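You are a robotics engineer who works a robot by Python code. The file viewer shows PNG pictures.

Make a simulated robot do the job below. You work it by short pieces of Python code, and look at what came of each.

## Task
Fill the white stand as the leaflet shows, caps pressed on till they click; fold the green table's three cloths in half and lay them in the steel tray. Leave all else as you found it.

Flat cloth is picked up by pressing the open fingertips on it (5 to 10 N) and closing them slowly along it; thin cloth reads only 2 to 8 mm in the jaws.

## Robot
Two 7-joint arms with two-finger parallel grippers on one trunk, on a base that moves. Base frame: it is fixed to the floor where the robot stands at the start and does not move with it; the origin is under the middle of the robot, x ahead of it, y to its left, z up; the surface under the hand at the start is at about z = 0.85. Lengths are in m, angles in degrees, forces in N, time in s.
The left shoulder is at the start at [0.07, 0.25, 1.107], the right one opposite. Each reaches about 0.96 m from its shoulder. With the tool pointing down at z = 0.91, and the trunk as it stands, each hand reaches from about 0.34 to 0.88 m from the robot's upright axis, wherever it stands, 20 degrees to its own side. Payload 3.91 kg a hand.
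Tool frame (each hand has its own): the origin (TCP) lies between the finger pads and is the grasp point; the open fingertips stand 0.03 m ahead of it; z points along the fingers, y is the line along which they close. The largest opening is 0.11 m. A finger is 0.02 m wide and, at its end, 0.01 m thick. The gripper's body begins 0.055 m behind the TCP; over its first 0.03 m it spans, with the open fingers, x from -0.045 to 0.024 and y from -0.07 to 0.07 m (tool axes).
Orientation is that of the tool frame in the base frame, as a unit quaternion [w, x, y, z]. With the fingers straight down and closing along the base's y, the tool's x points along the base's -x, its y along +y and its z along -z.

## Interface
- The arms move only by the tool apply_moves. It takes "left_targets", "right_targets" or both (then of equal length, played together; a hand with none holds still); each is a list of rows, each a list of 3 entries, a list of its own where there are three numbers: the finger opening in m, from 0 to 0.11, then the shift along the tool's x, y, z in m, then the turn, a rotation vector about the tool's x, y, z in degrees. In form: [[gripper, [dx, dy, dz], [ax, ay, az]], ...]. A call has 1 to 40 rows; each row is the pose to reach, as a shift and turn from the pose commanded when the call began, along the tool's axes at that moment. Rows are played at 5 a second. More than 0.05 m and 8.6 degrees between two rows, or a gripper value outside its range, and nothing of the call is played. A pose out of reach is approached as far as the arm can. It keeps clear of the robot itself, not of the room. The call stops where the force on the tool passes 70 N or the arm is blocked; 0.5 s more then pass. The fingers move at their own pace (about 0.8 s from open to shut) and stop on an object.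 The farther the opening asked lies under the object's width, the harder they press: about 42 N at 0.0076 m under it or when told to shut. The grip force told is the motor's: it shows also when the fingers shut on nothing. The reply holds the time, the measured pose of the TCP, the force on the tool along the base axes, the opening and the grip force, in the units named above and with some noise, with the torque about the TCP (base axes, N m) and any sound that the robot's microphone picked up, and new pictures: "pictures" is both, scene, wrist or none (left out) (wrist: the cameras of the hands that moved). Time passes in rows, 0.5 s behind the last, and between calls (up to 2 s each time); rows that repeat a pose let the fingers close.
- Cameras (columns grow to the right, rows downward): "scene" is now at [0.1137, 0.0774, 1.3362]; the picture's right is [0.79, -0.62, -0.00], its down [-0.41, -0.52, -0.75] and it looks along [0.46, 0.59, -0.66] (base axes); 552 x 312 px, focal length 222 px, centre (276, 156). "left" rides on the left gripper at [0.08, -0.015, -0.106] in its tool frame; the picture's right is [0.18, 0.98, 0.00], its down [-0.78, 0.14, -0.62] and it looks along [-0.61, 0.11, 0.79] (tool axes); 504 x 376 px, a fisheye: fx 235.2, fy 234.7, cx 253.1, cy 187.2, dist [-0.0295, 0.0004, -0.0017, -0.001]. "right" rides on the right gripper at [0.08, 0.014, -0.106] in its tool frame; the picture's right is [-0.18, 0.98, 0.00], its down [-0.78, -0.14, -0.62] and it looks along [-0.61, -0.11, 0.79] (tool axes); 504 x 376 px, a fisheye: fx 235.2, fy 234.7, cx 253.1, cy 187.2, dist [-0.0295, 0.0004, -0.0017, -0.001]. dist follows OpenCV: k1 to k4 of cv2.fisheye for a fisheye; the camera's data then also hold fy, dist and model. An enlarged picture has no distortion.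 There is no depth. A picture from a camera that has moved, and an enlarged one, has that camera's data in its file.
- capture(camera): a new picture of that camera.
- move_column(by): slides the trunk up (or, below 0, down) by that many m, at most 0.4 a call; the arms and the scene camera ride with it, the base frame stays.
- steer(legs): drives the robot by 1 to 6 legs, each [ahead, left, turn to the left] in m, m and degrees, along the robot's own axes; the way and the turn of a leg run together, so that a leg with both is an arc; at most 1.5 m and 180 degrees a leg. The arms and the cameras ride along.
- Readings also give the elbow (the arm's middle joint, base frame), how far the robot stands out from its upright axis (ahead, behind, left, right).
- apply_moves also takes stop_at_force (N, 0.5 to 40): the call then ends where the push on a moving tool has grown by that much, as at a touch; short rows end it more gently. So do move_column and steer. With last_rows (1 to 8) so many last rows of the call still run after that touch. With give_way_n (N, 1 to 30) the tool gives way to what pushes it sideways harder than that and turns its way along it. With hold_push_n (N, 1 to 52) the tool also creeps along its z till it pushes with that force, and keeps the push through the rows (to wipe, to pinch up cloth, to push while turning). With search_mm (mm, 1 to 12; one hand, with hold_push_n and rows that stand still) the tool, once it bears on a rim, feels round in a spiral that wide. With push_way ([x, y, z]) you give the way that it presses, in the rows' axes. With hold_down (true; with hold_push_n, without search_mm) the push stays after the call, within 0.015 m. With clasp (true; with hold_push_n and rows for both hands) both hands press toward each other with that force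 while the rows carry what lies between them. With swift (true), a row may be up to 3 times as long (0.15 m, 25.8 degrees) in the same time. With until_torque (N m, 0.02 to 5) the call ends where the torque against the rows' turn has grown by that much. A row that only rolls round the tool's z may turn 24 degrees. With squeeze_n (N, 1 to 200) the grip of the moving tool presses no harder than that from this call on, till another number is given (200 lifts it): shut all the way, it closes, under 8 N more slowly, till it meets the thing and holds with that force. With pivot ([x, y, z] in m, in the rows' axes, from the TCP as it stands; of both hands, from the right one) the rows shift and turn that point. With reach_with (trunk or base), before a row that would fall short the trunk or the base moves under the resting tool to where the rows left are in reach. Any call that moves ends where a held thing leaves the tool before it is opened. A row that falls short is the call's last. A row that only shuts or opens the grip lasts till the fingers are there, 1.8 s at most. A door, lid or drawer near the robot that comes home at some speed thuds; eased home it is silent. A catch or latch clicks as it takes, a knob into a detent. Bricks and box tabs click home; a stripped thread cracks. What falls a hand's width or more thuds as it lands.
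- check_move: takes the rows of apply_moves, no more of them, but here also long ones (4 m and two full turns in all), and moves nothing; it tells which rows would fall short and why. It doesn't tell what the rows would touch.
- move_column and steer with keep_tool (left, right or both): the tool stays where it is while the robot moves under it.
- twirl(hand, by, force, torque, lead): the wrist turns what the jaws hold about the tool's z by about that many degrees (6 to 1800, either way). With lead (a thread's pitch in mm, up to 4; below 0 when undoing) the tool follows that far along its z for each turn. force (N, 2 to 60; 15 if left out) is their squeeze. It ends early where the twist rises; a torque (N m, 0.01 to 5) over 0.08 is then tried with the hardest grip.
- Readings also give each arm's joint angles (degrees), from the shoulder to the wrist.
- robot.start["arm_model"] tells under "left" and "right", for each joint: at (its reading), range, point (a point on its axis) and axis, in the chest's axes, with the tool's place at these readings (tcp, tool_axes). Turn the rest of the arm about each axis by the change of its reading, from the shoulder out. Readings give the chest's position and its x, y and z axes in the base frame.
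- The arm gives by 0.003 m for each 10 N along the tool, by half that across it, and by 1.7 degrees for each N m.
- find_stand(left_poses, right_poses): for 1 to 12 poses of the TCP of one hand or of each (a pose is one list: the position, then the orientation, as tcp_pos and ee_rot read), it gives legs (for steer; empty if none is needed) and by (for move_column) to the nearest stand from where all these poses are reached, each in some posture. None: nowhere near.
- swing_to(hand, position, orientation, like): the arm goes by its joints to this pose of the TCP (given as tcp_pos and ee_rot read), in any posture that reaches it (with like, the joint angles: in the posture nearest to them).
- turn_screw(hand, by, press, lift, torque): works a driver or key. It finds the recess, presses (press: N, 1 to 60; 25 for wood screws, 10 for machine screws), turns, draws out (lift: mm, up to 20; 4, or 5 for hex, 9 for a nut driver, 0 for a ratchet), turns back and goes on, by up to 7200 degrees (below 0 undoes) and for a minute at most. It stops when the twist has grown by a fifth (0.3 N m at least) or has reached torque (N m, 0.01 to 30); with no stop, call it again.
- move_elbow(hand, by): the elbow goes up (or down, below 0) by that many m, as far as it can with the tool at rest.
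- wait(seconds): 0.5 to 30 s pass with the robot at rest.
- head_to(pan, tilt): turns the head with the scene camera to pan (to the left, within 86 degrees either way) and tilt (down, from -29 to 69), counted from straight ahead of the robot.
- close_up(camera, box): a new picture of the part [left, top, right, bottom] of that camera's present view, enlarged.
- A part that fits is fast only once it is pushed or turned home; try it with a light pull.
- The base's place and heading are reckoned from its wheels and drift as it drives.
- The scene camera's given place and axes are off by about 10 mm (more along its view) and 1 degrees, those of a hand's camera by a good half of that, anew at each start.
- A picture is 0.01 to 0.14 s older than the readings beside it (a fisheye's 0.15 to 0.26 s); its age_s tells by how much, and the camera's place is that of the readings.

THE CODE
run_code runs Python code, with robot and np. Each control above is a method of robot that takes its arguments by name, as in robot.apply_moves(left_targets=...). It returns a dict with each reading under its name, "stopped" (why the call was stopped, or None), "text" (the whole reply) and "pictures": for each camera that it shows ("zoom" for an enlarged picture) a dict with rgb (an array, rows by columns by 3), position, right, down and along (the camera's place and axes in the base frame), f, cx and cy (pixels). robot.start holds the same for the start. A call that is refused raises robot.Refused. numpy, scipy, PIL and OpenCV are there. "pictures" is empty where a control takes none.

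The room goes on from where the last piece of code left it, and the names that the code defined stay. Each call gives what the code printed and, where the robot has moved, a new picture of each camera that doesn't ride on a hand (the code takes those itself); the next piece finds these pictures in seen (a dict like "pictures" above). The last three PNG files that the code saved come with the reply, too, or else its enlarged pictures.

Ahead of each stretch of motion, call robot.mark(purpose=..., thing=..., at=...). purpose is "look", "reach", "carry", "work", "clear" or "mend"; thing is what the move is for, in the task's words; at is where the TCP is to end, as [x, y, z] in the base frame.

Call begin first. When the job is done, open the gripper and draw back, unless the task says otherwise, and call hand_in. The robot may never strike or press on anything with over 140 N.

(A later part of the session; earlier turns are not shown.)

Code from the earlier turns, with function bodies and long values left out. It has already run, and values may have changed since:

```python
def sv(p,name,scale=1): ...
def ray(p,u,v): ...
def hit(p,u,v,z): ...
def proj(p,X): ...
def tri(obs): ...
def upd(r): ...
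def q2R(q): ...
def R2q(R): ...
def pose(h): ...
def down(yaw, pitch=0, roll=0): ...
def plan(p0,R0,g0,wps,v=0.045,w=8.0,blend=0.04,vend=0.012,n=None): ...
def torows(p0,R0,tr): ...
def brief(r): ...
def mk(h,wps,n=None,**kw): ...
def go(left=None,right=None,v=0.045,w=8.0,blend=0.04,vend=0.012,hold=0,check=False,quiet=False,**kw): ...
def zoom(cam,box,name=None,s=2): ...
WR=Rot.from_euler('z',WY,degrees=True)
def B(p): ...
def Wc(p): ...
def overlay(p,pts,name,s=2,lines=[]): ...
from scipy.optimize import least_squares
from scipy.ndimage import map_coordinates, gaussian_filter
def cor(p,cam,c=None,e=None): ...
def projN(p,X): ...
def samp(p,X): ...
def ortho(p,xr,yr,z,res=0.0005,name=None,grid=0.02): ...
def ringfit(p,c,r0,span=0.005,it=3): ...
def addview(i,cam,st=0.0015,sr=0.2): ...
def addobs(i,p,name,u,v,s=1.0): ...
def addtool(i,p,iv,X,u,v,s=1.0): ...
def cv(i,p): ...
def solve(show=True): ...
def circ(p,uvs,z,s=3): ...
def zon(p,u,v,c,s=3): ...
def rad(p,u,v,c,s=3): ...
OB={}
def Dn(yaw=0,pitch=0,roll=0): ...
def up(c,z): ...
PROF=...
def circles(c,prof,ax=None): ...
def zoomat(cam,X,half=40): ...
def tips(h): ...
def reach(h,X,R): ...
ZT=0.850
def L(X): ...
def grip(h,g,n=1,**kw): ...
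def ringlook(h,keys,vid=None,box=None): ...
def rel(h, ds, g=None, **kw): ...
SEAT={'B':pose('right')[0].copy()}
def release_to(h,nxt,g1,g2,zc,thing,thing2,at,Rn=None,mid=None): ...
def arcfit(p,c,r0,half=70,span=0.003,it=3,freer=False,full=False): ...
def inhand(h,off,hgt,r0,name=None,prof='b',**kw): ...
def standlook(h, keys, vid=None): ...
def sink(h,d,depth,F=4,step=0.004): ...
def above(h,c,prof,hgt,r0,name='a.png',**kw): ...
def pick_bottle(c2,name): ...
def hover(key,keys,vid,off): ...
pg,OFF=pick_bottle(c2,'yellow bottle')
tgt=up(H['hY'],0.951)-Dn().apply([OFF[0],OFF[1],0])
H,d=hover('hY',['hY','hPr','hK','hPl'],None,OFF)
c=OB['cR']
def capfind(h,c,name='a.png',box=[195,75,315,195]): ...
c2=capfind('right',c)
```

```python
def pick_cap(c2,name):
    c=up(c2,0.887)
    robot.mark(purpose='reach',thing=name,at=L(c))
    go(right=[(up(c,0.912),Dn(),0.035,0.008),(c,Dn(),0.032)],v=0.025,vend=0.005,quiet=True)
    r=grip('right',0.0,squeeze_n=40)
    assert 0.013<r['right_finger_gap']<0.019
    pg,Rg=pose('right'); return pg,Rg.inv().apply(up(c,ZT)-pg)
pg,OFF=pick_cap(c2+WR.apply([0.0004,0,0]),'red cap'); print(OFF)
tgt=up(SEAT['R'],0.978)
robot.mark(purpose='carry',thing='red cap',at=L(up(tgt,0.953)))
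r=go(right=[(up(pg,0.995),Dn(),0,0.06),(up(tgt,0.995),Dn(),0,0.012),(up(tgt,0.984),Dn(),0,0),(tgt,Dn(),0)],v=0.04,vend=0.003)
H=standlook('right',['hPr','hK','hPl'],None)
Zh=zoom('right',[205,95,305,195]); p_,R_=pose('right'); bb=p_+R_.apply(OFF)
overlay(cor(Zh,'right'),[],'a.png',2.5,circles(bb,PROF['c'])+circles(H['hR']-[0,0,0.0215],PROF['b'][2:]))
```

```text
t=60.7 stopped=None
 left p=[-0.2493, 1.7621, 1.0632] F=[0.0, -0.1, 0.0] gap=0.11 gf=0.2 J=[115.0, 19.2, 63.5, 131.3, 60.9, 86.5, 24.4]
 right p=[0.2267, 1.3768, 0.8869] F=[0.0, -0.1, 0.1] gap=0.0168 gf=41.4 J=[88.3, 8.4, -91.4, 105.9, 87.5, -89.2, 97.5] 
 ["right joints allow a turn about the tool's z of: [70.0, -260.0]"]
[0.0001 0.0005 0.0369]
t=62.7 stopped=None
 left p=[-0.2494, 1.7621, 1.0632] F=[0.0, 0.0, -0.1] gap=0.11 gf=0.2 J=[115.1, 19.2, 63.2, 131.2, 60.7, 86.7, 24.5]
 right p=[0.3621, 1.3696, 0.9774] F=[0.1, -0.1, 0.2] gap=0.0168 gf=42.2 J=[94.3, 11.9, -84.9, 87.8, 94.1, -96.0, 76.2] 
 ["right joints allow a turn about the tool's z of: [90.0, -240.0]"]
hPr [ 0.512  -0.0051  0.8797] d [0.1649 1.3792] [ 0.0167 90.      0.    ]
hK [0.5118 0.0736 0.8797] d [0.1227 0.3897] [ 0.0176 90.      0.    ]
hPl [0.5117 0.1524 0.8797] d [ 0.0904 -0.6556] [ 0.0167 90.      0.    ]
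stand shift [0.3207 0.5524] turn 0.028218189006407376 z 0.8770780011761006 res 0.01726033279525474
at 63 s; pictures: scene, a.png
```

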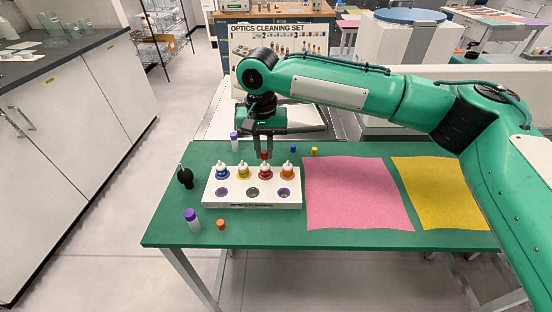

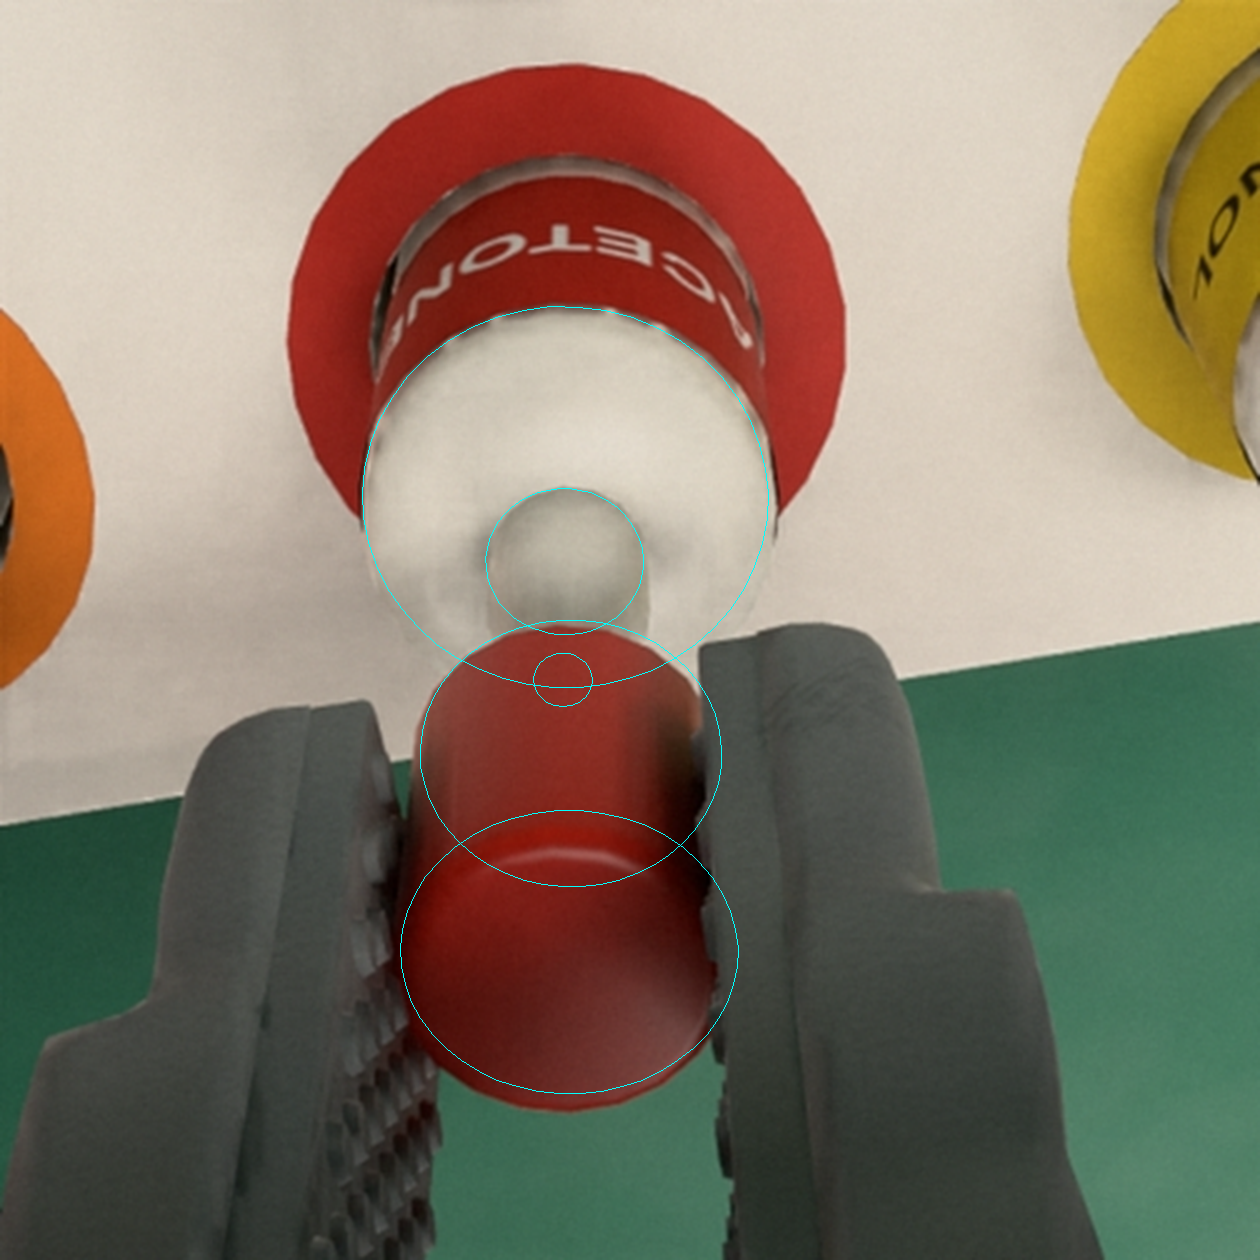

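```python
def capalign(key,off,keys=['hPr','hK','hPl'],name='a.png'):
    H=standlook('right',keys,None)
    z=zoom('right',[205,95,305,195]); q=cor(z,'right'); p_,R_=pose('right')
    fb=arcfit(q,H[key]+[0,0,-0.0215+0.0495],0.0139,half=65,span=0.0025)
    fc=arcfit(q,p_+R_.apply(off),0.0088,half=50,span=0.002)
    d=WR.inv().apply(fb[0]-fc[0]); print('bottle',Wc(fb[0]),fb[2],'vs ring',WR.inv().apply(fb[0]-H[key])[:2]*1000,'cap',Wc(fc[0]),fc[2],'inhand',R_.inv().apply(fc[0]-p_)*1000,'d',d)
    overlay(q,[],name,2,circles(fc[0],PROF['c'])+circles(fb[0]-[0,0,0.0495],PROF['b'][2:]))
    return d
d=capalign('hR',OFF)
assert np.hypot(*d[:2])<0.003
robot.mark(purpose='work',thing='red cap',at=L(up(pose('right')[0],0.953)))
zs=[0.004,0.008,0.012,0.016]+list(np.arange(0.0175,0.0335,0.0015))
r=rel('right',[[d[0],d[1],-z] for z in zs],stop_at_force=22)
print(r['text'])
Zh=zoom('right',[205,95,305,195],'b.png',2); Zs=zoom('scene',[225,145,305,190],'c.png',2.5)
```

```text
hPr [ 0.512  -0.0051  0.8797] d [0.168  1.3751] [ 0.0167 90.      0.    ]
hK [0.5118 0.0736 0.8797] d [0.1217 0.3903] [ 0.0176 90.      0.    ]
hPl [0.5117 0.1524 0.8797] d [ 0.0917 -0.658 ] [ 0.0167 90.      0.    ]
stand shift [0.3217 0.5503] turn 0.0289011219487934 z 0.8770801863853469 res 0.01928688786301258
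bottle [0.5737 0.0444 0.9051] 49 vs ring [-0.118   0.2301] cap [0.5742 0.0443 0.9405] 60 inhand [-0.2378  0.0871 36.8952] d [-0.0004  0.0001 -0.0354]
t=65.9 stopped=None
 left p=[-0.2501, 1.7618, 1.0634] F=[-0.2, 0.0, -0.1] gap=0.11 gf=0.0 J=[115.0, 19.1, 63.4, 131.2, 60.8, 86.7, 24.6]
 right p=[0.3609, 1.37, 0.9541] F=[-0.2, -1.0, 19.2] gap=0.0168 gf=41.8 J=[92.2, 12.0, -85.8, 88.3, 92.1, -94.5, 76.4] 
 ["right joints allow a turn about the tool's z of: [90.0, -240.0]", 'heard: snap']
 W [0.5731 0.0448 0.9541]
t: 65.9
left_tcp_pos: [-0.2501, 1.7618, 1.0634]
left_ee_rot: [-0.004, -0.12, 0.993, 0.0]
left_ft_force: [-0.2, 0.0, -0.1]
left_wrist_torque: [0.0, -0.01, 0.0]
left_finger_gap: 0.11
left_finger_force: 0.0
left_joint angles: [115.0, 19.1, 63.4, 131.2, 60.8, 86.7, 24.6]
left_elbow: [0.1101, 1.6739, 1.263]
right_tcp_pos: [0.3609, 1.37, 0.9541]
right_ee_rot: [-0.001, -0.124, 0.992, 0.002]
right_ft_force: [-0.2, -1.0, 19.2]
right_wrist_torque: [-0.04, 0.03, 0.02]
right_finger_gap: 0.0168
right_finger_force: 41.8
right_joint angles: [92.2, 12.0, -85.8, 88.3, 92.1, -94.5, 76.4]
right_elbow: [0.3431, 0.999, 1.1151]
right joints allow a turn about the tool's z of: [90.0, -240.0]
trunk travel left (down, up): [-0.533, 0.407]
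robot x, y, heading: [-0.1843, 1.1878, 14.0]
stands out: [0.62, 0.29, 0.64, 0.38]
chest position: [-0.1824, 1.1914, 1.0976]
chest axes: [[0.9697, 0.2441, -0.0019], [-0.2441, 0.9697, -0.0011], [0.0016, 0.0016, 1.0]]
head pan, tilt: [-0.1, 42.1]
heard: snap
at 66 s; pictures: scene, a.png, b.png, c.png
```

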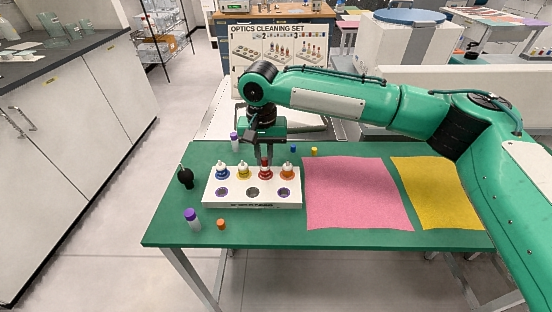

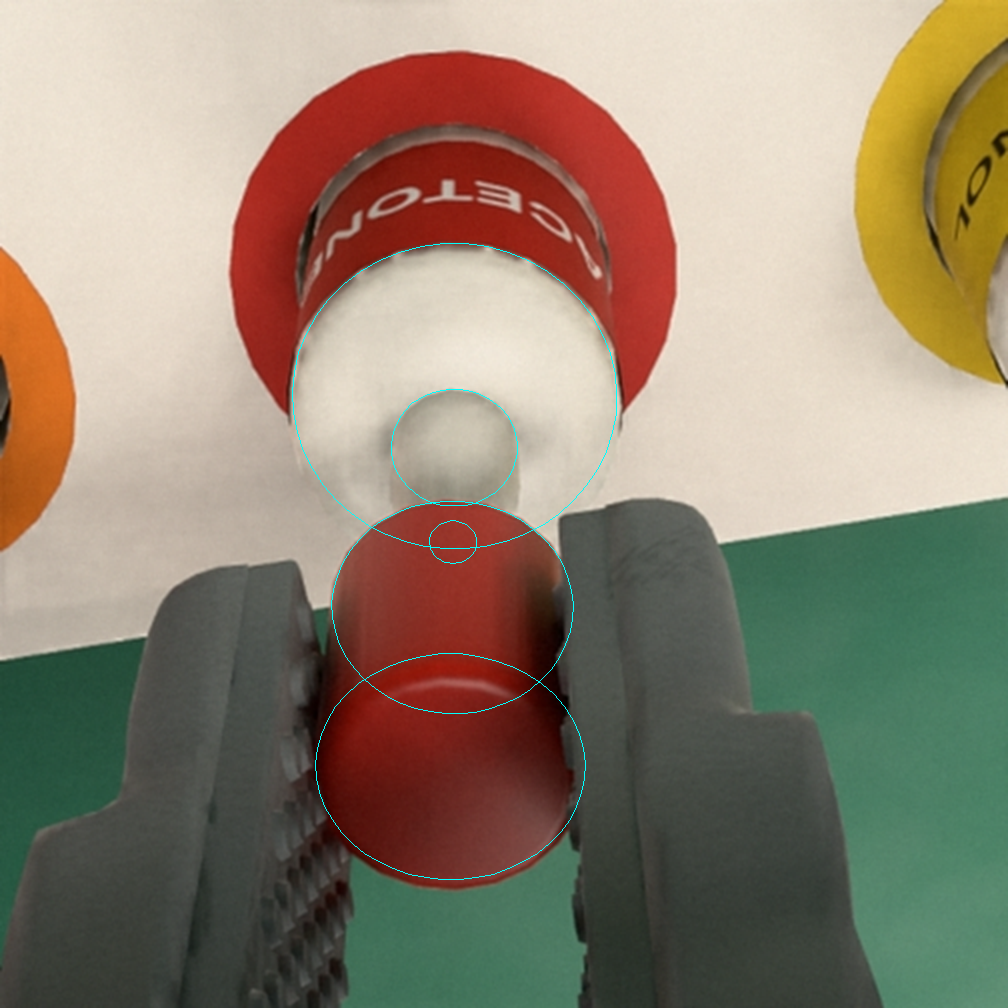

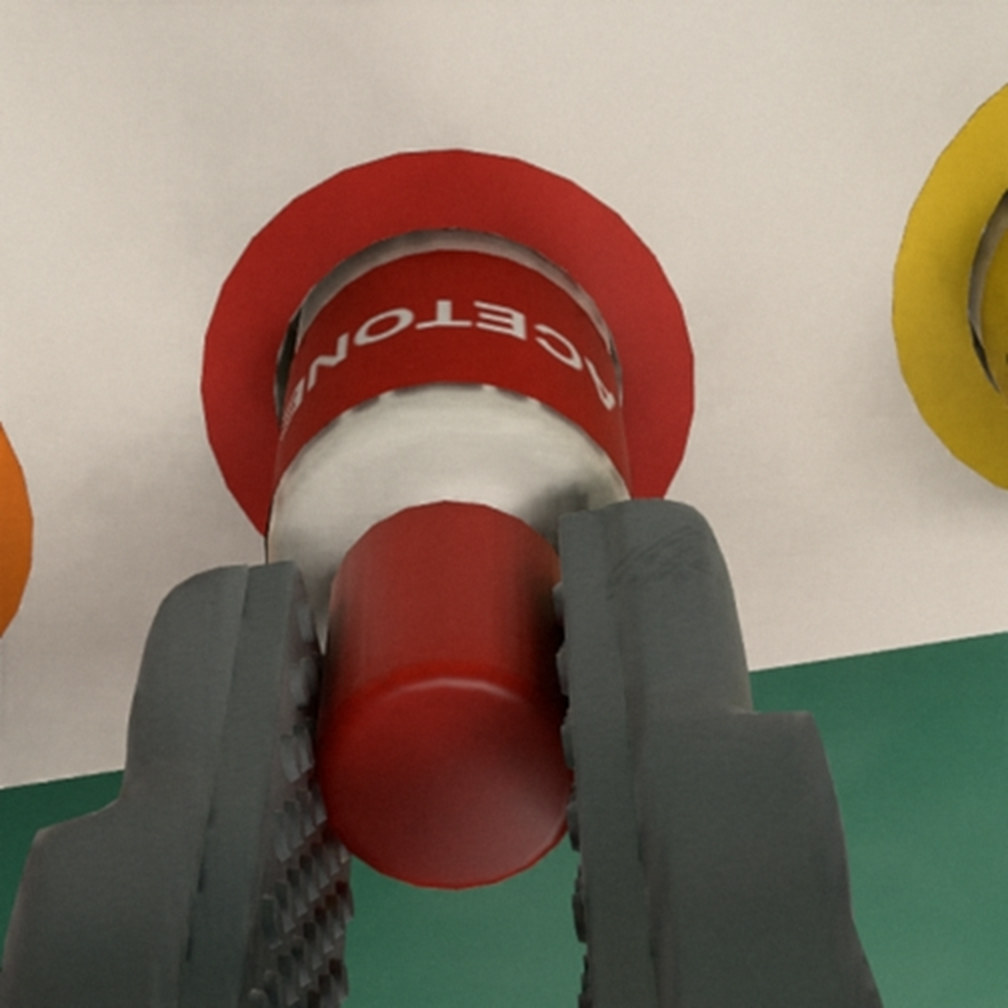

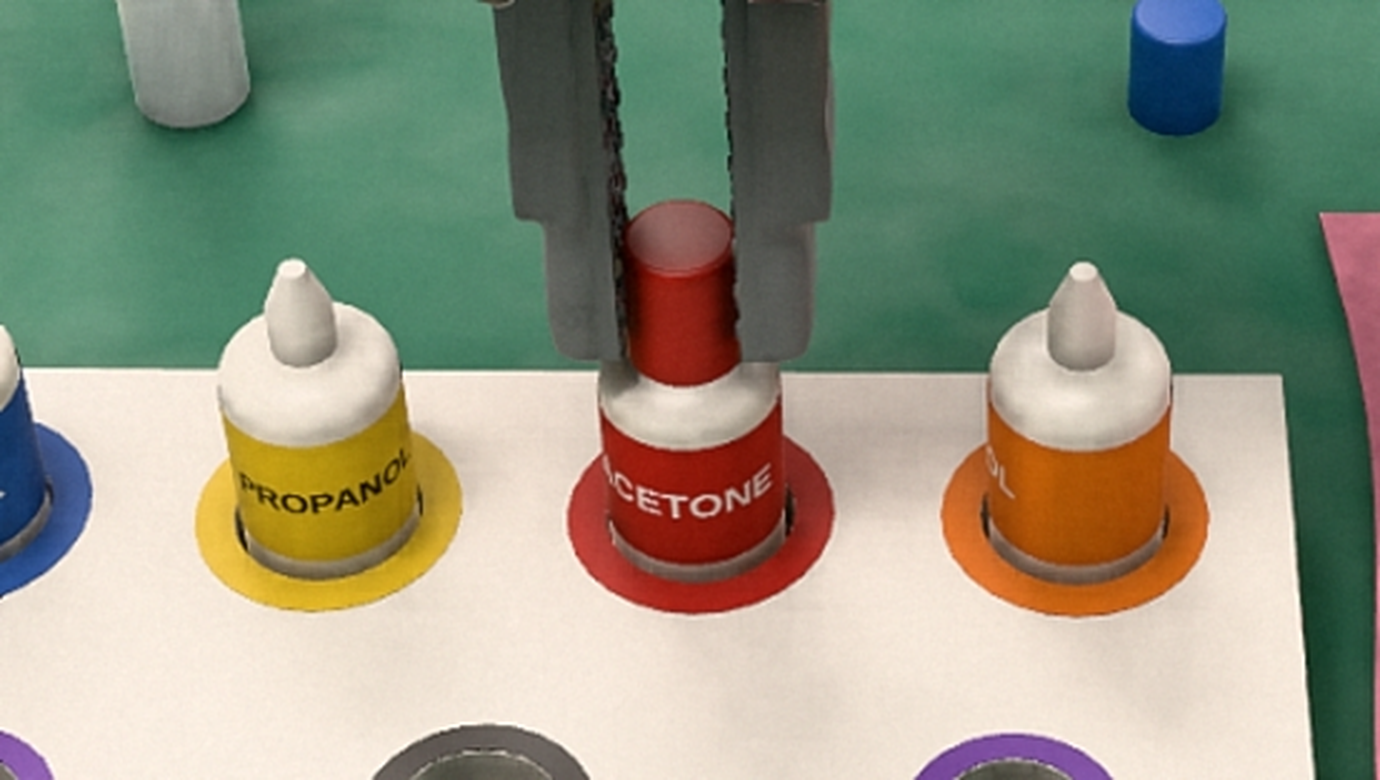

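```python
r=rel('right',[[0,0,0.007],[0,0,0.0135]])
Zs=zoom('scene',[225,145,305,190],'c.png',2)
```

```text
t=66.8 stopped=None
 left p=[-0.2495, 1.7621, 1.0637] F=[0.1, -0.2, -0.2] gap=0.11 gf=0.0 J=[115.2, 19.2, 63.2, 131.1, 60.7, 86.7, 24.5]
 right p=[0.3611, 1.3697, 0.9585] F=[0.0, -0.1, -0.2] gap=0.0168 gf=42.1 J=[92.5, 12.0, -85.4, 88.4, 92.5, -95.0, 76.5] 
 ["right joints allow a turn about the tool's z of: [90.0, -240.0]"]
 W [0.5732 0.0445 0.9585]
at 67 s; pictures: scene, c.png
```

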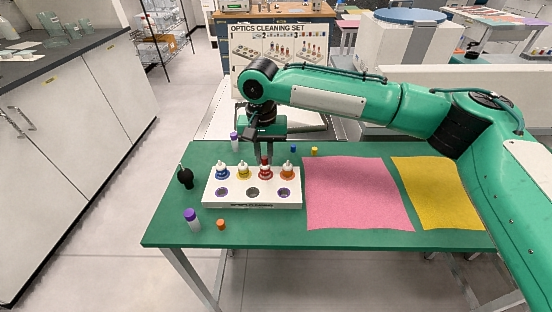

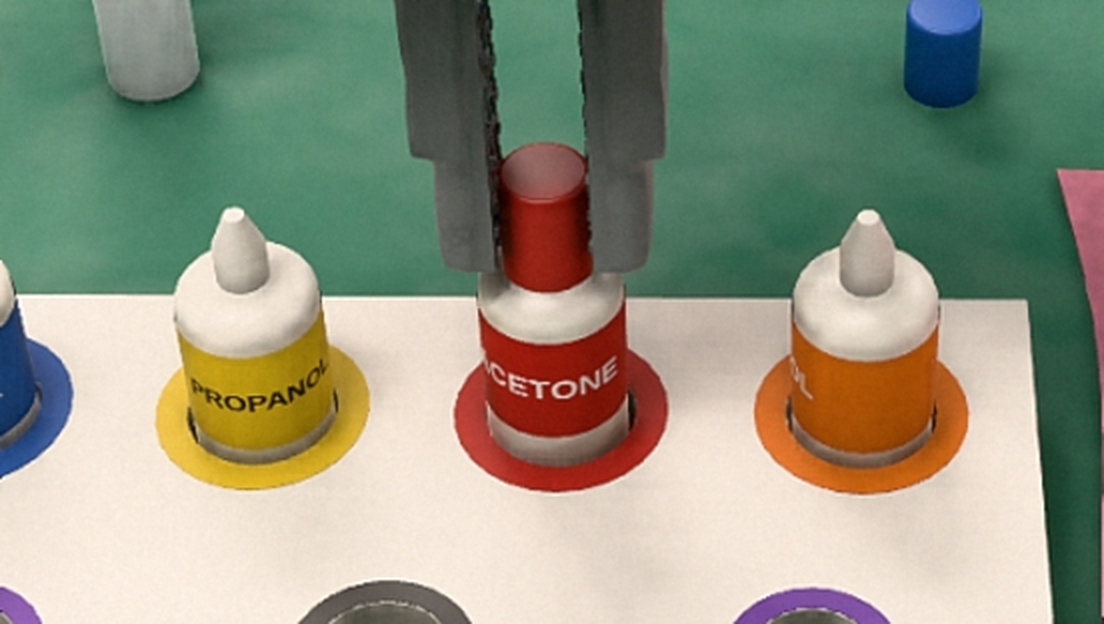

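```python
r=rel('right',[[0,0,-0.0047]])
c=OB['cO']+WR.apply([-0.001,0.001,0])
r=release_to('right',up(c,0.925),0.033,0.035,0.992,'red cap','orange cap',up(c,0.887),mid=[(B([0.47,0.125,0.985]),Dn(),0.035,0.04)])
c2=capfind('right',c)
```

```text
t=67.2 stopped=None
 left p=[-0.2493, 1.7621, 1.0636] F=[-0.2, -0.2, -0.1] gap=0.11 gf=0.1 J=[115.1, 19.2, 63.2, 131.2, 60.7, 86.7, 24.5]
 right p=[0.3613, 1.3699, 0.9545] F=[-0.1, -0.1, -0.2] gap=0.0168 gf=42.2 J=[92.2, 12.0, -85.6, 88.4, 92.2, -94.8, 76.5] 
 ["right joints allow a turn about the tool's z of: [90.0, -240.0]"]
 W [0.5734 0.0446 0.9545]
t=69.9 stopped=None
 left p=[-0.2493, 1.7621, 1.0635] F=[0.1, 0.1, -0.1] gap=0.11 gf=0.0 J=[115.1, 19.1, 63.2, 131.2, 60.7, 86.7, 24.5]
 right p=[0.1979, 1.4295, 0.925] F=[0.1, -0.2, 0.2] gap=0.0358 gf=0.1 J=[91.3, 0.1, -88.4, 100.1, 91.2, -91.3, 100.4] 
 ["right joints allow a turn about the tool's z of: [70.0, -270.0]"]
cap [0.4281 0.1414 0.85  ] d [-1.5108  0.4195  0.    ] 60
at 70 s; pictures: scene, a.png
```

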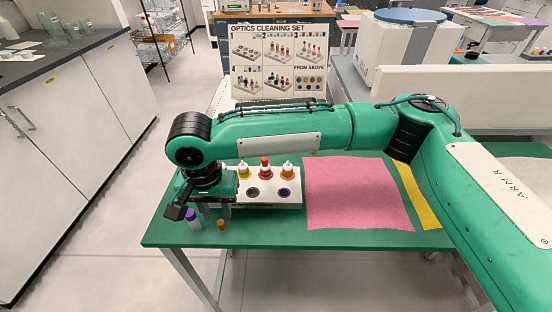

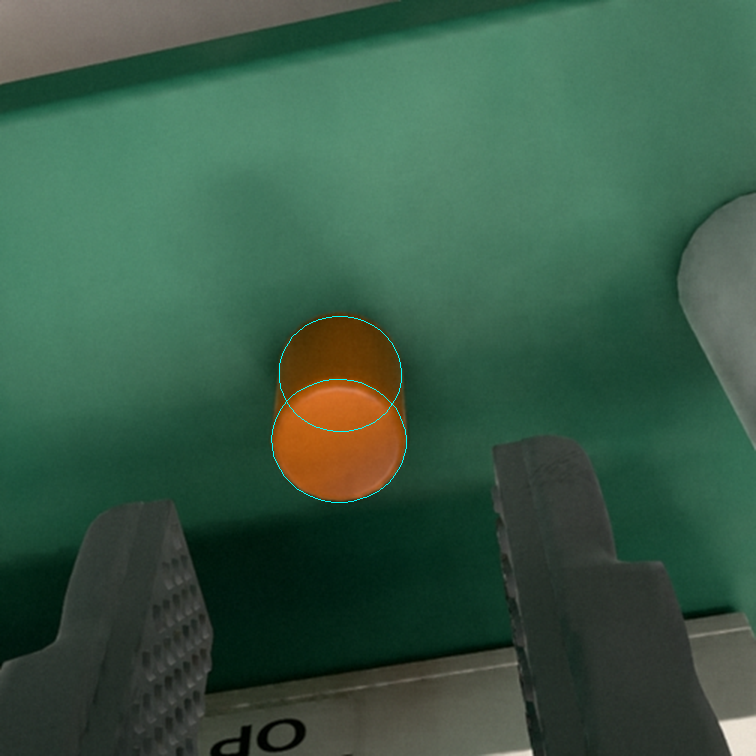

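```python
def cap_job(c2,name,key):
    pg,off=pick_cap(c2+WR.apply([0.0004,0,0]),name)
    tgt=up(SEAT[key],0.978)
    robot.mark(purpose='carry',thing=name,at=L(up(tgt,0.954)))
    go(right=[(up(pg,0.997),Dn(),0,0.055),(up(tgt,0.997),Dn(),0,0.013),(up(tgt,0.984),Dn(),0,0),(tgt,Dn(),0)],v=0.04,vend=0.003)
    d=capalign('h'+key,off)
    assert np.hypot(*d[:2])<0.003
    robot.mark(purpose='work',thing=name,at=L(up(pose('right')[0],0.954)))
    z0=pose('right')[0][2]; D_=z0-0.945
    zs=[0.004,0.008,0.012,0.016]+list(np.linspace(0.0175,D_,11))
    r=rel('right',[[d[0],d[1],-z] for z in zs],stop_at_force=24)
    return r
r=cap_job(c2,'orange cap','O')
if 'snap' in r['text'] and r['stopped'] is None:
    r=rel('right',[[0,0,0.007],[0,0,0.0135]])
Zs=zoom('scene',[225,145,305,190],'c.png',2)
```

```text
t=71.4 stopped=None
 left p=[-0.2493, 1.7621, 1.0634] F=[0.1, 0.1, -0.2] gap=0.11 gf=0.0 J=[115.1, 19.1, 63.2, 131.2, 60.7, 86.7, 24.5]
 right p=[0.1973, 1.4287, 0.8873] F=[-0.1, -0.1, 0.1] gap=0.0165 gf=41.9 J=[88.3, 0.1, -91.2, 100.2, 87.9, -89.1, 100.4] 
 ["right joints allow a turn about the tool's z of: [70.0, -270.0]"]
t=73.8 stopped=None
 left p=[-0.2493, 1.7622, 1.0634] F=[0.0, -0.1, -0.1] gap=0.11 gf=0.2 J=[115.1, 19.2, 63.3, 131.1, 60.8, 86.7, 24.5]
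 right p=[0.3777, 1.3121, 0.977] F=[0.0, -0.2, 0.3] gap=0.0165 gf=41.8 J=[93.5, 19.9, -84.0, 93.7, 93.8, -96.9, 74.2] 
 ["right joints allow a turn about the tool's z of: [100.0, -240.0]"]
hPr [ 0.5115 -0.006   0.8797] d [-0.3472  0.4806] [ 0.0165 90.      0.    ]
hK [0.5114 0.0723 0.8797] d [-0.2836 -0.9099] [ 0.0175 90.      0.    ]
hPl [0.5113 0.1506 0.8797] d [-0.2987 -2.437 ] [ 0.0165 90.      0.    ]
stand shift [-0.0555  0.3776] turn -0.016072656552501535 z 0.8759438012241009 res 0.05119258887775757
bottle [ 0.5741 -0.0159  0.9039] 49 vs ring [ 0.5634 -0.0407] cap [ 0.5763 -0.0154  0.9397] 49 inhand [-1.0495  0.0415 37.2952] d [-0.0022 -0.0005 -0.0358]
t=77.0 stopped=None
 left p=[-0.2503, 1.7618, 1.0632] F=[0.0, -0.2, -0.1] gap=0.11 gf=0.0 J=[115.0, 19.1, 63.4, 131.2, 60.8, 86.7, 24.6]
 right p=[0.3748, 1.3112, 0.9549] F=[-0.2, -1.2, 21.9] gap=0.0165 gf=41.2 J=[91.5, 20.2, -84.9, 94.6, 91.7, -95.3, 74.6] 
 ["right joints allow a turn about the tool's z of: [100.0, -240.0]", 'heard: snap']
 W [ 0.5723 -0.0156  0.9549]
t=77.9 stopped=None
 left p=[-0.2497, 1.7622, 1.0634] F=[-0.2, -0.2, 0.0] gap=0.11 gf=0.1 J=[115.3, 19.2, 62.9, 131.0, 60.4, 86.9, 24.6]
 right p=[0.3749, 1.3114, 0.9576] F=[-0.4, -0.2, -0.4] gap=0.0165 gf=42.1 J=[92.9, 20.2, -85.7, 94.6, 93.2, -95.0, 74.6] 
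 ["right joints allow a turn about the tool's z of: [100.0, -240.0]"]
 W [ 0.5725 -0.0155  0.9576]
at 78 s; pictures: scene, a.png, c.png
```

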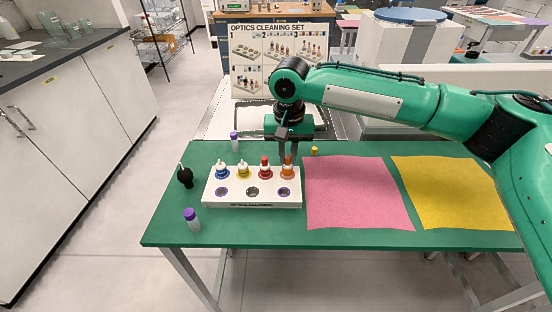

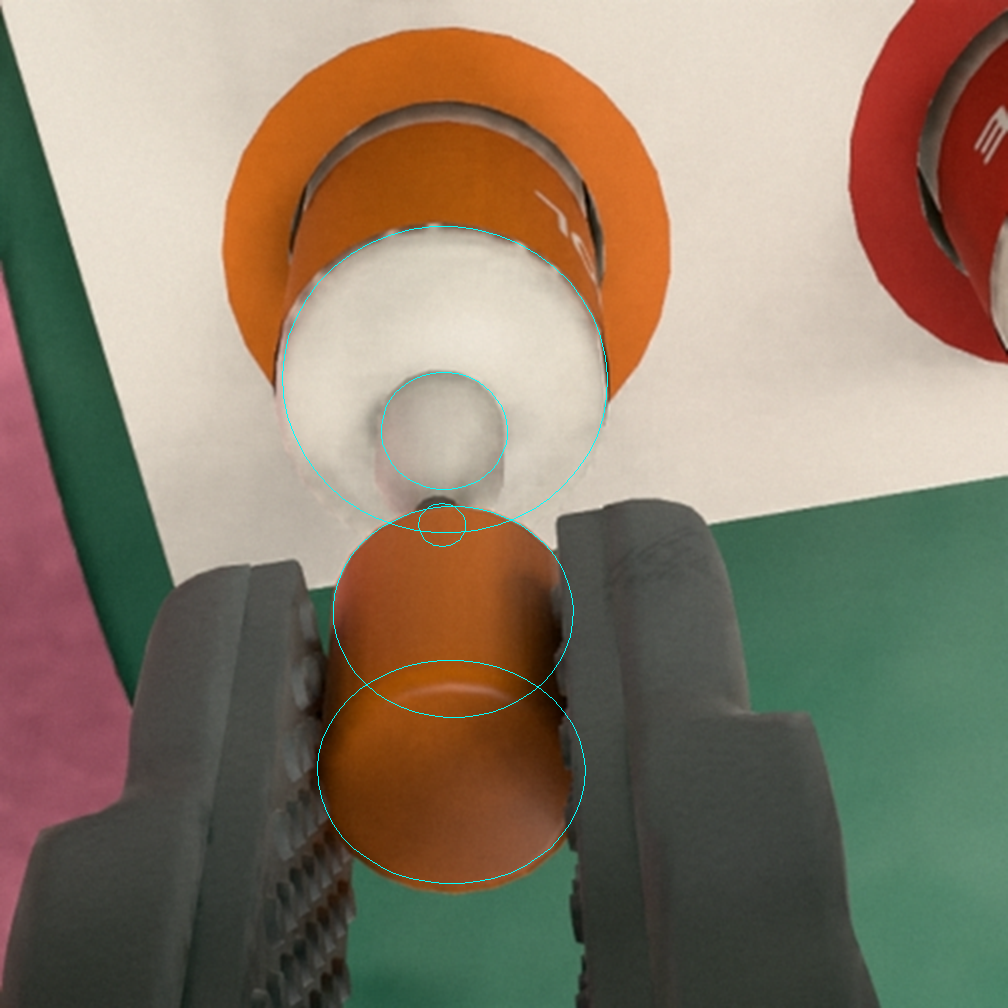

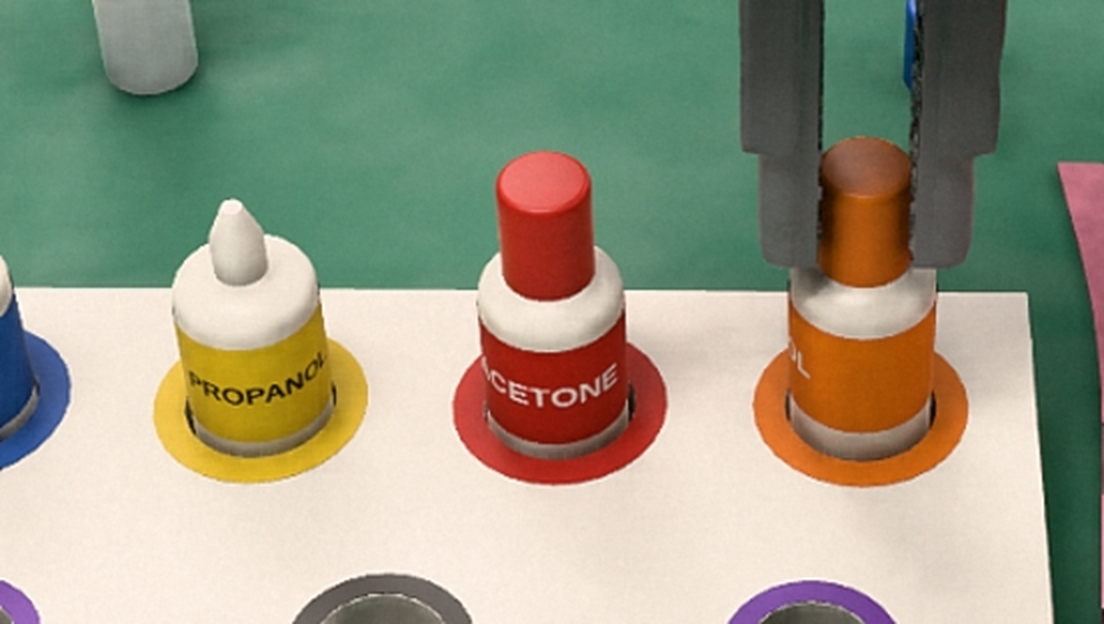

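```python
r=rel('right',[[0,0,-0.0037]])
c=OB['cB']+WR.apply([0.001,0.001,0])
r=release_to('right',up(c,0.925),0.033,0.035,0.992,'orange cap','blue cap',up(c,0.887),mid=[(B([0.68,-0.034,0.98]),Dn(),0.035,0.04)])
c2=capfind('right',c)
```

```text
t=78.6 stopped=None
 left p=[-0.2495, 1.7622, 1.0634] F=[-0.1, -0.2, 0.0] gap=0.11 gf=0.1 J=[115.2, 19.2, 63.0, 131.0, 60.5, 86.9, 24.6]
 right p=[0.3754, 1.3114, 0.9551] F=[0.0, -0.1, -0.3] gap=0.0165 gf=42.2 J=[92.7, 20.2, -85.8, 94.6, 92.9, -94.8, 74.5] 
 ["right joints allow a turn about the tool's z of: [100.0, -240.0]"]
 W [ 0.573  -0.0156  0.9551]
t=80.9 stopped=None
 left p=[-0.2495, 1.7622, 1.0633] F=[0.1, -0.2, 0.0] gap=0.11 gf=0.0 J=[115.2, 19.3, 63.2, 131.2, 60.7, 86.7, 24.4]
 right p=[0.5122, 1.3227, 0.9245] F=[-0.1, -0.2, 0.1] gap=0.0336 gf=0.1 J=[89.9, 13.4, -86.6, 66.0, 88.6, -93.0, 52.5] 
 ["right joints allow a turn about the tool's z of: [120.0, -220.0]"]
cap [ 0.7083 -0.0381  0.85  ] d [ 0.1948 -0.7343  0.    ] 41
at 81 s; pictures: scene, a.png
```

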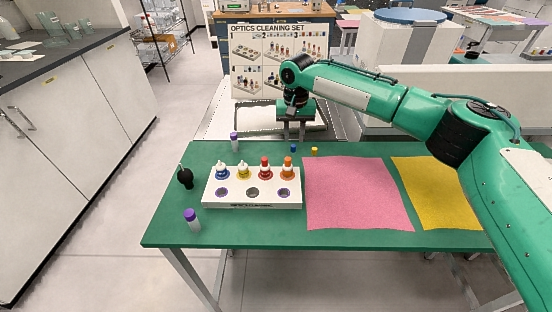

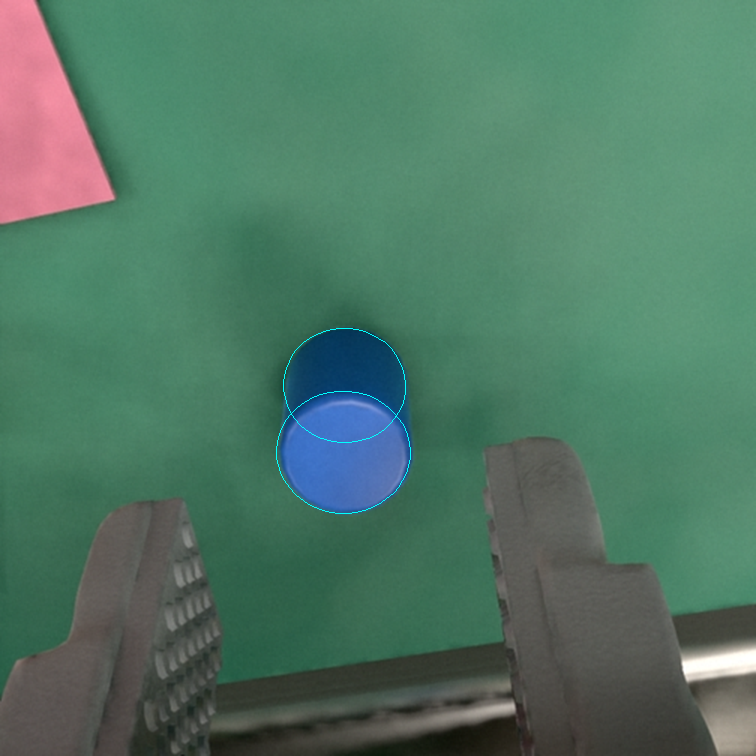

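```python
r=cap_job(c2,'blue cap','B')
if 'snap' in r['text'] and r['stopped'] is None:
    r=rel('right',[[0,0,0.007],[0,0,0.0138]])
Zs=zoom('scene',[205,140,305,196],'c.png',2)
```

```text
t=82.5 stopped=None
 left p=[-0.2495, 1.7622, 1.0632] F=[0.1, 0.0, 0.0] gap=0.11 gf=0.0 J=[115.2, 19.2, 63.1, 131.1, 60.6, 86.8, 24.5]
 right p=[0.5125, 1.3227, 0.8868] F=[0.0, -0.2, 0.2] gap=0.0168 gf=41.5 J=[87.8, 13.6, -88.7, 66.2, 87.5, -89.6, 52.7] 
 ["right joints allow a turn about the tool's z of: [120.0, -220.0]"]
t=85.0 stopped=None
 left p=[-0.2492, 1.762, 1.0634] F=[0.0, 0.0, -0.1] gap=0.11 gf=0.0 J=[115.1, 19.1, 63.1, 131.3, 60.7, 86.7, 24.4]
 right p=[0.333, 1.4866, 0.9788] F=[-0.1, -0.3, -0.1] gap=0.0168 gf=42.0 J=[94.6, -5.1, -84.7, 71.2, 92.5, -95.7, 77.2] 
 ["right joints allow a turn about the tool's z of: [90.0, -240.0]"]
hPr [ 0.5112 -0.0002  0.8797] d [-0.704   6.3057] [ 0.0164 90.      0.0001]
hK [0.5109 0.0773 0.8797] d [-0.8426  4.0737] [ 0.0174 90.      0.    ]
hPl [0.5107 0.1549 0.8797] d [-0.9537  1.9072] [ 0.0164 90.      0.    ]
stand shift [-0.4076  1.1956] turn 0.09464801392315417 z 0.8739614028720838 res 0.02985182732739844
bottle [0.5728 0.1638 0.902 ] 38 vs ring [ 0.0791 -0.6683] cap [0.5736 0.1646 0.942 ] 60 inhand [ 0.8053 -0.2005 36.7974] d [-0.0008 -0.0009 -0.04  ]
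t=88.4 stopped=None
 left p=[-0.2503, 1.7616, 1.0632] F=[0.0, -0.1, 0.0] gap=0.11 gf=0.0 J=[115.0, 19.1, 63.3, 131.3, 60.8, 86.7, 24.6]
 right p=[0.3322, 1.4854, 0.9542] F=[-1.1, -0.9, 19.1] gap=0.0168 gf=41.8 J=[92.3, -4.8, -85.7, 71.8, 90.7, -94.2, 77.3] 
 ["right joints allow a turn about the tool's z of: [90.0, -240.0]", 'heard: snap']
 W [0.5731 0.1637 0.9542]
t=89.2 stopped=None
 left p=[-0.2495, 1.7621, 1.0636] F=[0.0, 0.0, -0.1] gap=0.11 gf=0.1 J=[115.2, 19.1, 63.1, 131.2, 60.6, 86.7, 24.4]
 right p=[0.3329, 1.4849, 0.9585] F=[-0.2, 0.3, -0.3] gap=0.0168 gf=41.9 J=[93.4, -4.6, -86.2, 72.2, 91.8, -93.9, 77.5] 
 ["right joints allow a turn about the tool's z of: [90.0, -240.0]"]
 W [0.5737 0.1631 0.9585]
at 89 s; pictures: scene, a.png, c.png
```

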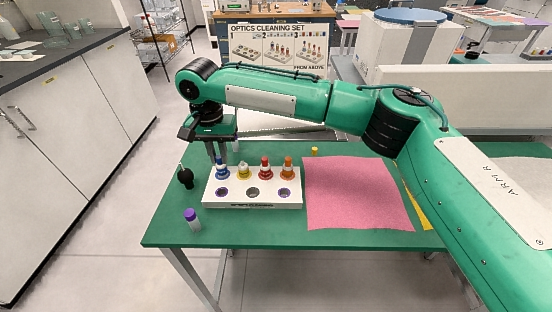

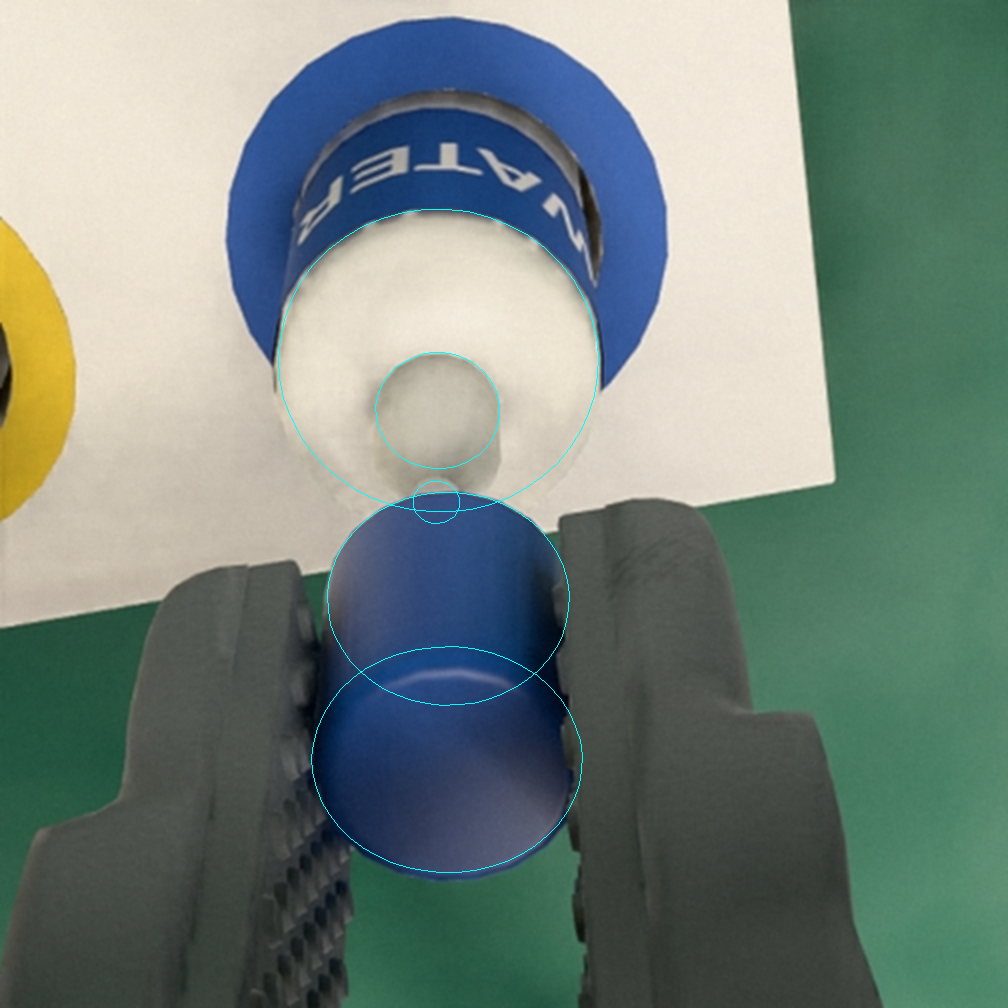

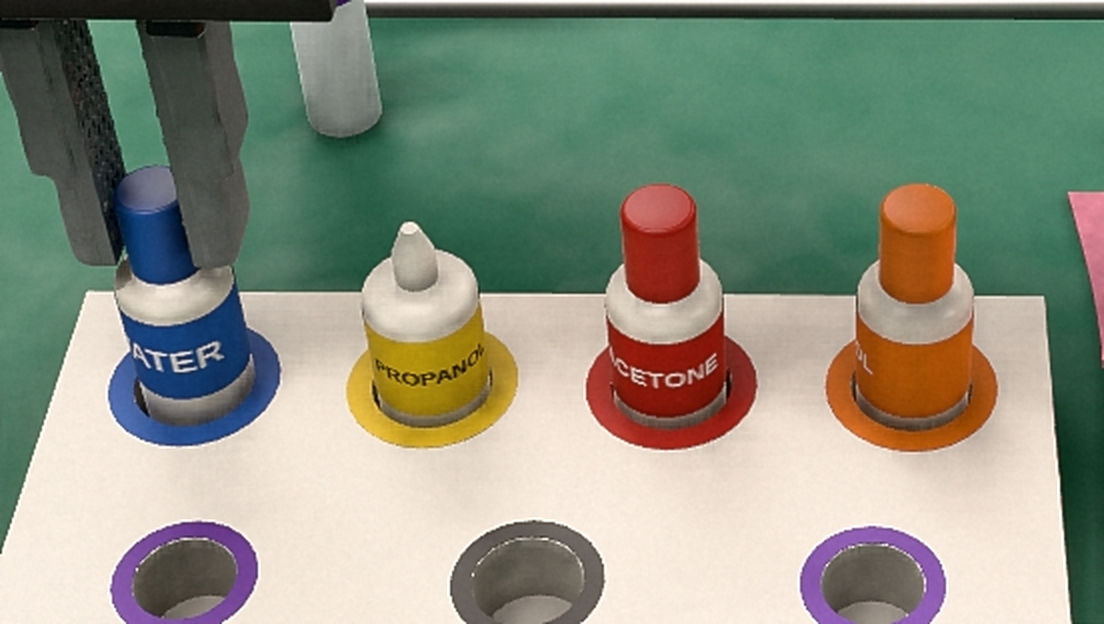

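```python
r=rel('right',[[0,0,-0.005]])
c=OB['cY']+WR.apply([0.001,0.0005,0])
r=release_to('right',up(c,0.925),0.033,0.035,0.997,'blue cap','yellow cap',up(c,0.887),mid=[(B([0.68,-0.075,0.985]),Dn(),0.035,0.05)])
c2=capfind('right',c)
```

```text
t=89.7 stopped=None
 left p=[-0.2493, 1.762, 1.0636] F=[-0.1, -0.2, -0.1] gap=0.11 gf=0.2 J=[115.2, 19.1, 63.1, 131.2, 60.6, 86.7, 24.4]
 right p=[0.3323, 1.4849, 0.9543] F=[0.0, -0.3, 0.2] gap=0.0168 gf=41.8 J=[93.0, -4.7, -86.4, 72.3, 91.5, -93.7, 77.6] 
 ["right joints allow a turn about the tool's z of: [90.0, -240.0]"]
 W [0.5731 0.1632 0.9543]
t=92.9 stopped=None
 left p=[-0.2491, 1.7619, 1.0635] F=[0.0, -0.1, 0.0] gap=0.11 gf=0.1 J=[115.2, 19.2, 63.1, 131.0, 60.6, 86.8, 24.5]
 right p=[0.5152, 1.2554, 0.9236] F=[0.0, -0.3, 0.1] gap=0.0358 gf=0.1 J=[89.8, 22.7, -86.5, 74.6, 88.8, -93.1, 51.8] 
 ["right joints allow a turn about the tool's z of: [120.0, -220.0]"]
cap [ 0.6936 -0.1048  0.85  ] d [-0.4991 -1.1342  0.    ] 60
at 93 s; pictures: scene, a.png
```

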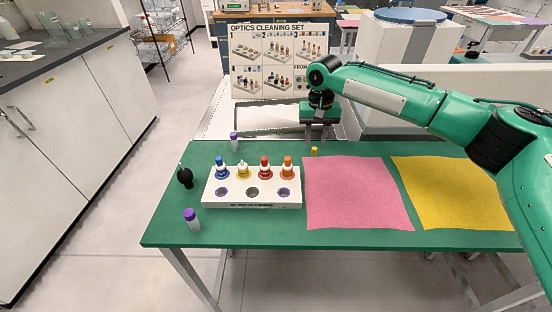

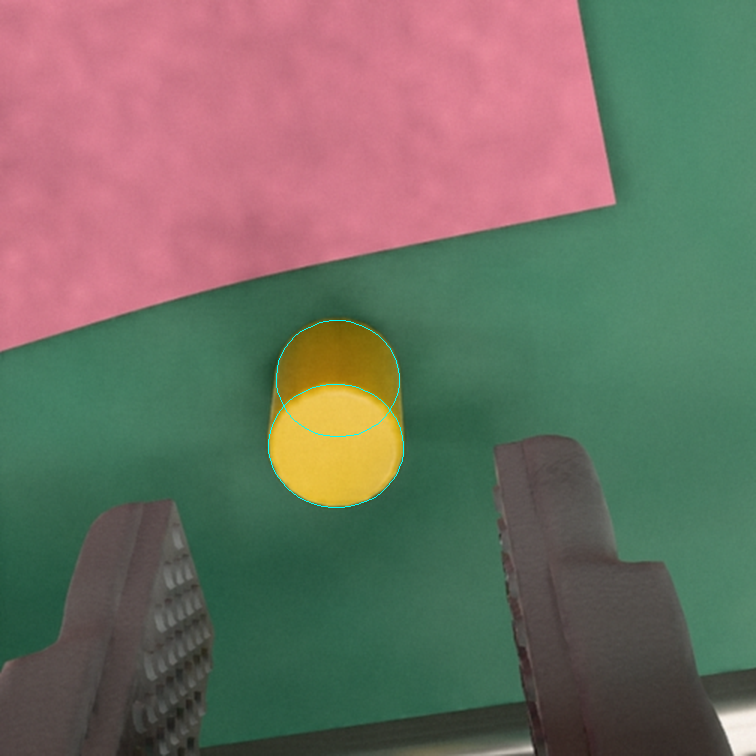

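```python
r=cap_job(c2,'yellow cap','Y')
if 'snap' in r['text'] and r['stopped'] is None:
    r=rel('right',[[0,0,0.007],[0,0,0.0138]])
Zs=zoom('scene',[205,140,305,196],'c.png',2)
```

```text
t=94.5 stopped=None
 left p=[-0.2493, 1.7619, 1.0634] F=[-0.1, -0.2, 0.1] gap=0.11 gf=0.0 J=[115.2, 19.2, 63.2, 131.1, 60.7, 86.7, 24.5]
 right p=[0.5143, 1.2546, 0.8875] F=[0.0, -0.3, 0.2] gap=0.0168 gf=42.4 J=[87.5, 22.9, -88.3, 74.8, 87.5, -90.1, 52.4] 
 ["right joints allow a turn about the tool's z of: [120.0, -220.0]"]
t=97.1 stopped=None
 left p=[-0.2492, 1.7619, 1.0635] F=[-0.2, 0.0, 0.0] gap=0.11 gf=0.0 J=[115.1, 19.2, 63.4, 131.3, 60.8, 86.6, 24.4]
 right p=[0.3461, 1.4266, 0.9778] F=[0.0, -0.3, 0.1] gap=0.0168 gf=42.1 J=[94.2, 3.9, -84.8, 81.2, 93.0, -95.7, 77.6] 
 ["right joints allow a turn about the tool's z of: [90.0, -240.0]"]
hPr [ 0.5116 -0.0041  0.8797] d [-0.297   2.3793] [ 0.0167 90.      0.    ]
hK [0.5113 0.0746 0.8797] d [-0.3646  1.3468] [ 0.0176 90.      0.    ]
hPl [0.5112 0.1534 0.8797] d [-0.4022  0.367 ] [ 0.0166 90.      0.    ]
stand shift [-0.1317  0.8078] turn 0.03937217017046922 z 0.8771118412080249 res 0.019906608816011584
bottle [0.5738 0.1037 0.9051] 40 vs ring [ 0.5983 -0.5178] cap [0.5725 0.1037 0.9403] 60 inhand [ 0.0106  0.3031 37.5026] d [ 0.0014 -0.0001 -0.0352]
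t=100.4 stopped=None
 left p=[-0.2502, 1.7616, 1.0634] F=[-0.1, 0.0, 0.0] gap=0.11 gf=0.0 J=[114.9, 19.1, 63.5, 131.3, 60.9, 86.6, 24.5]
 right p=[0.347, 1.4272, 0.955] F=[-1.4, -1.2, 21.5] gap=0.0168 gf=41.4 J=[92.1, 3.9, -85.7, 81.1, 91.2, -94.2, 77.3] 
 ["right joints allow a turn about the tool's z of: [90.0, -240.0]", 'heard: snap']
 W [0.5734 0.1037 0.955 ]
t=101.3 stopped=None
 left p=[-0.2496, 1.7621, 1.0635] F=[-0.1, -0.3, -0.2] gap=0.11 gf=0.1 J=[115.1, 19.2, 63.3, 131.3, 60.8, 86.6, 24.4]
 right p=[0.3475, 1.4269, 0.9592] F=[-0.7, -0.2, -0.5] gap=0.0168 gf=42.0 J=[92.5, 4.0, -85.3, 81.3, 91.4, -94.8, 77.4] 
 ["right joints allow a turn about the tool's z of: [90.0, -240.0]"]
 W [0.5738 0.1032 0.9592]
at 101 s; pictures: scene, a.png, c.png
```

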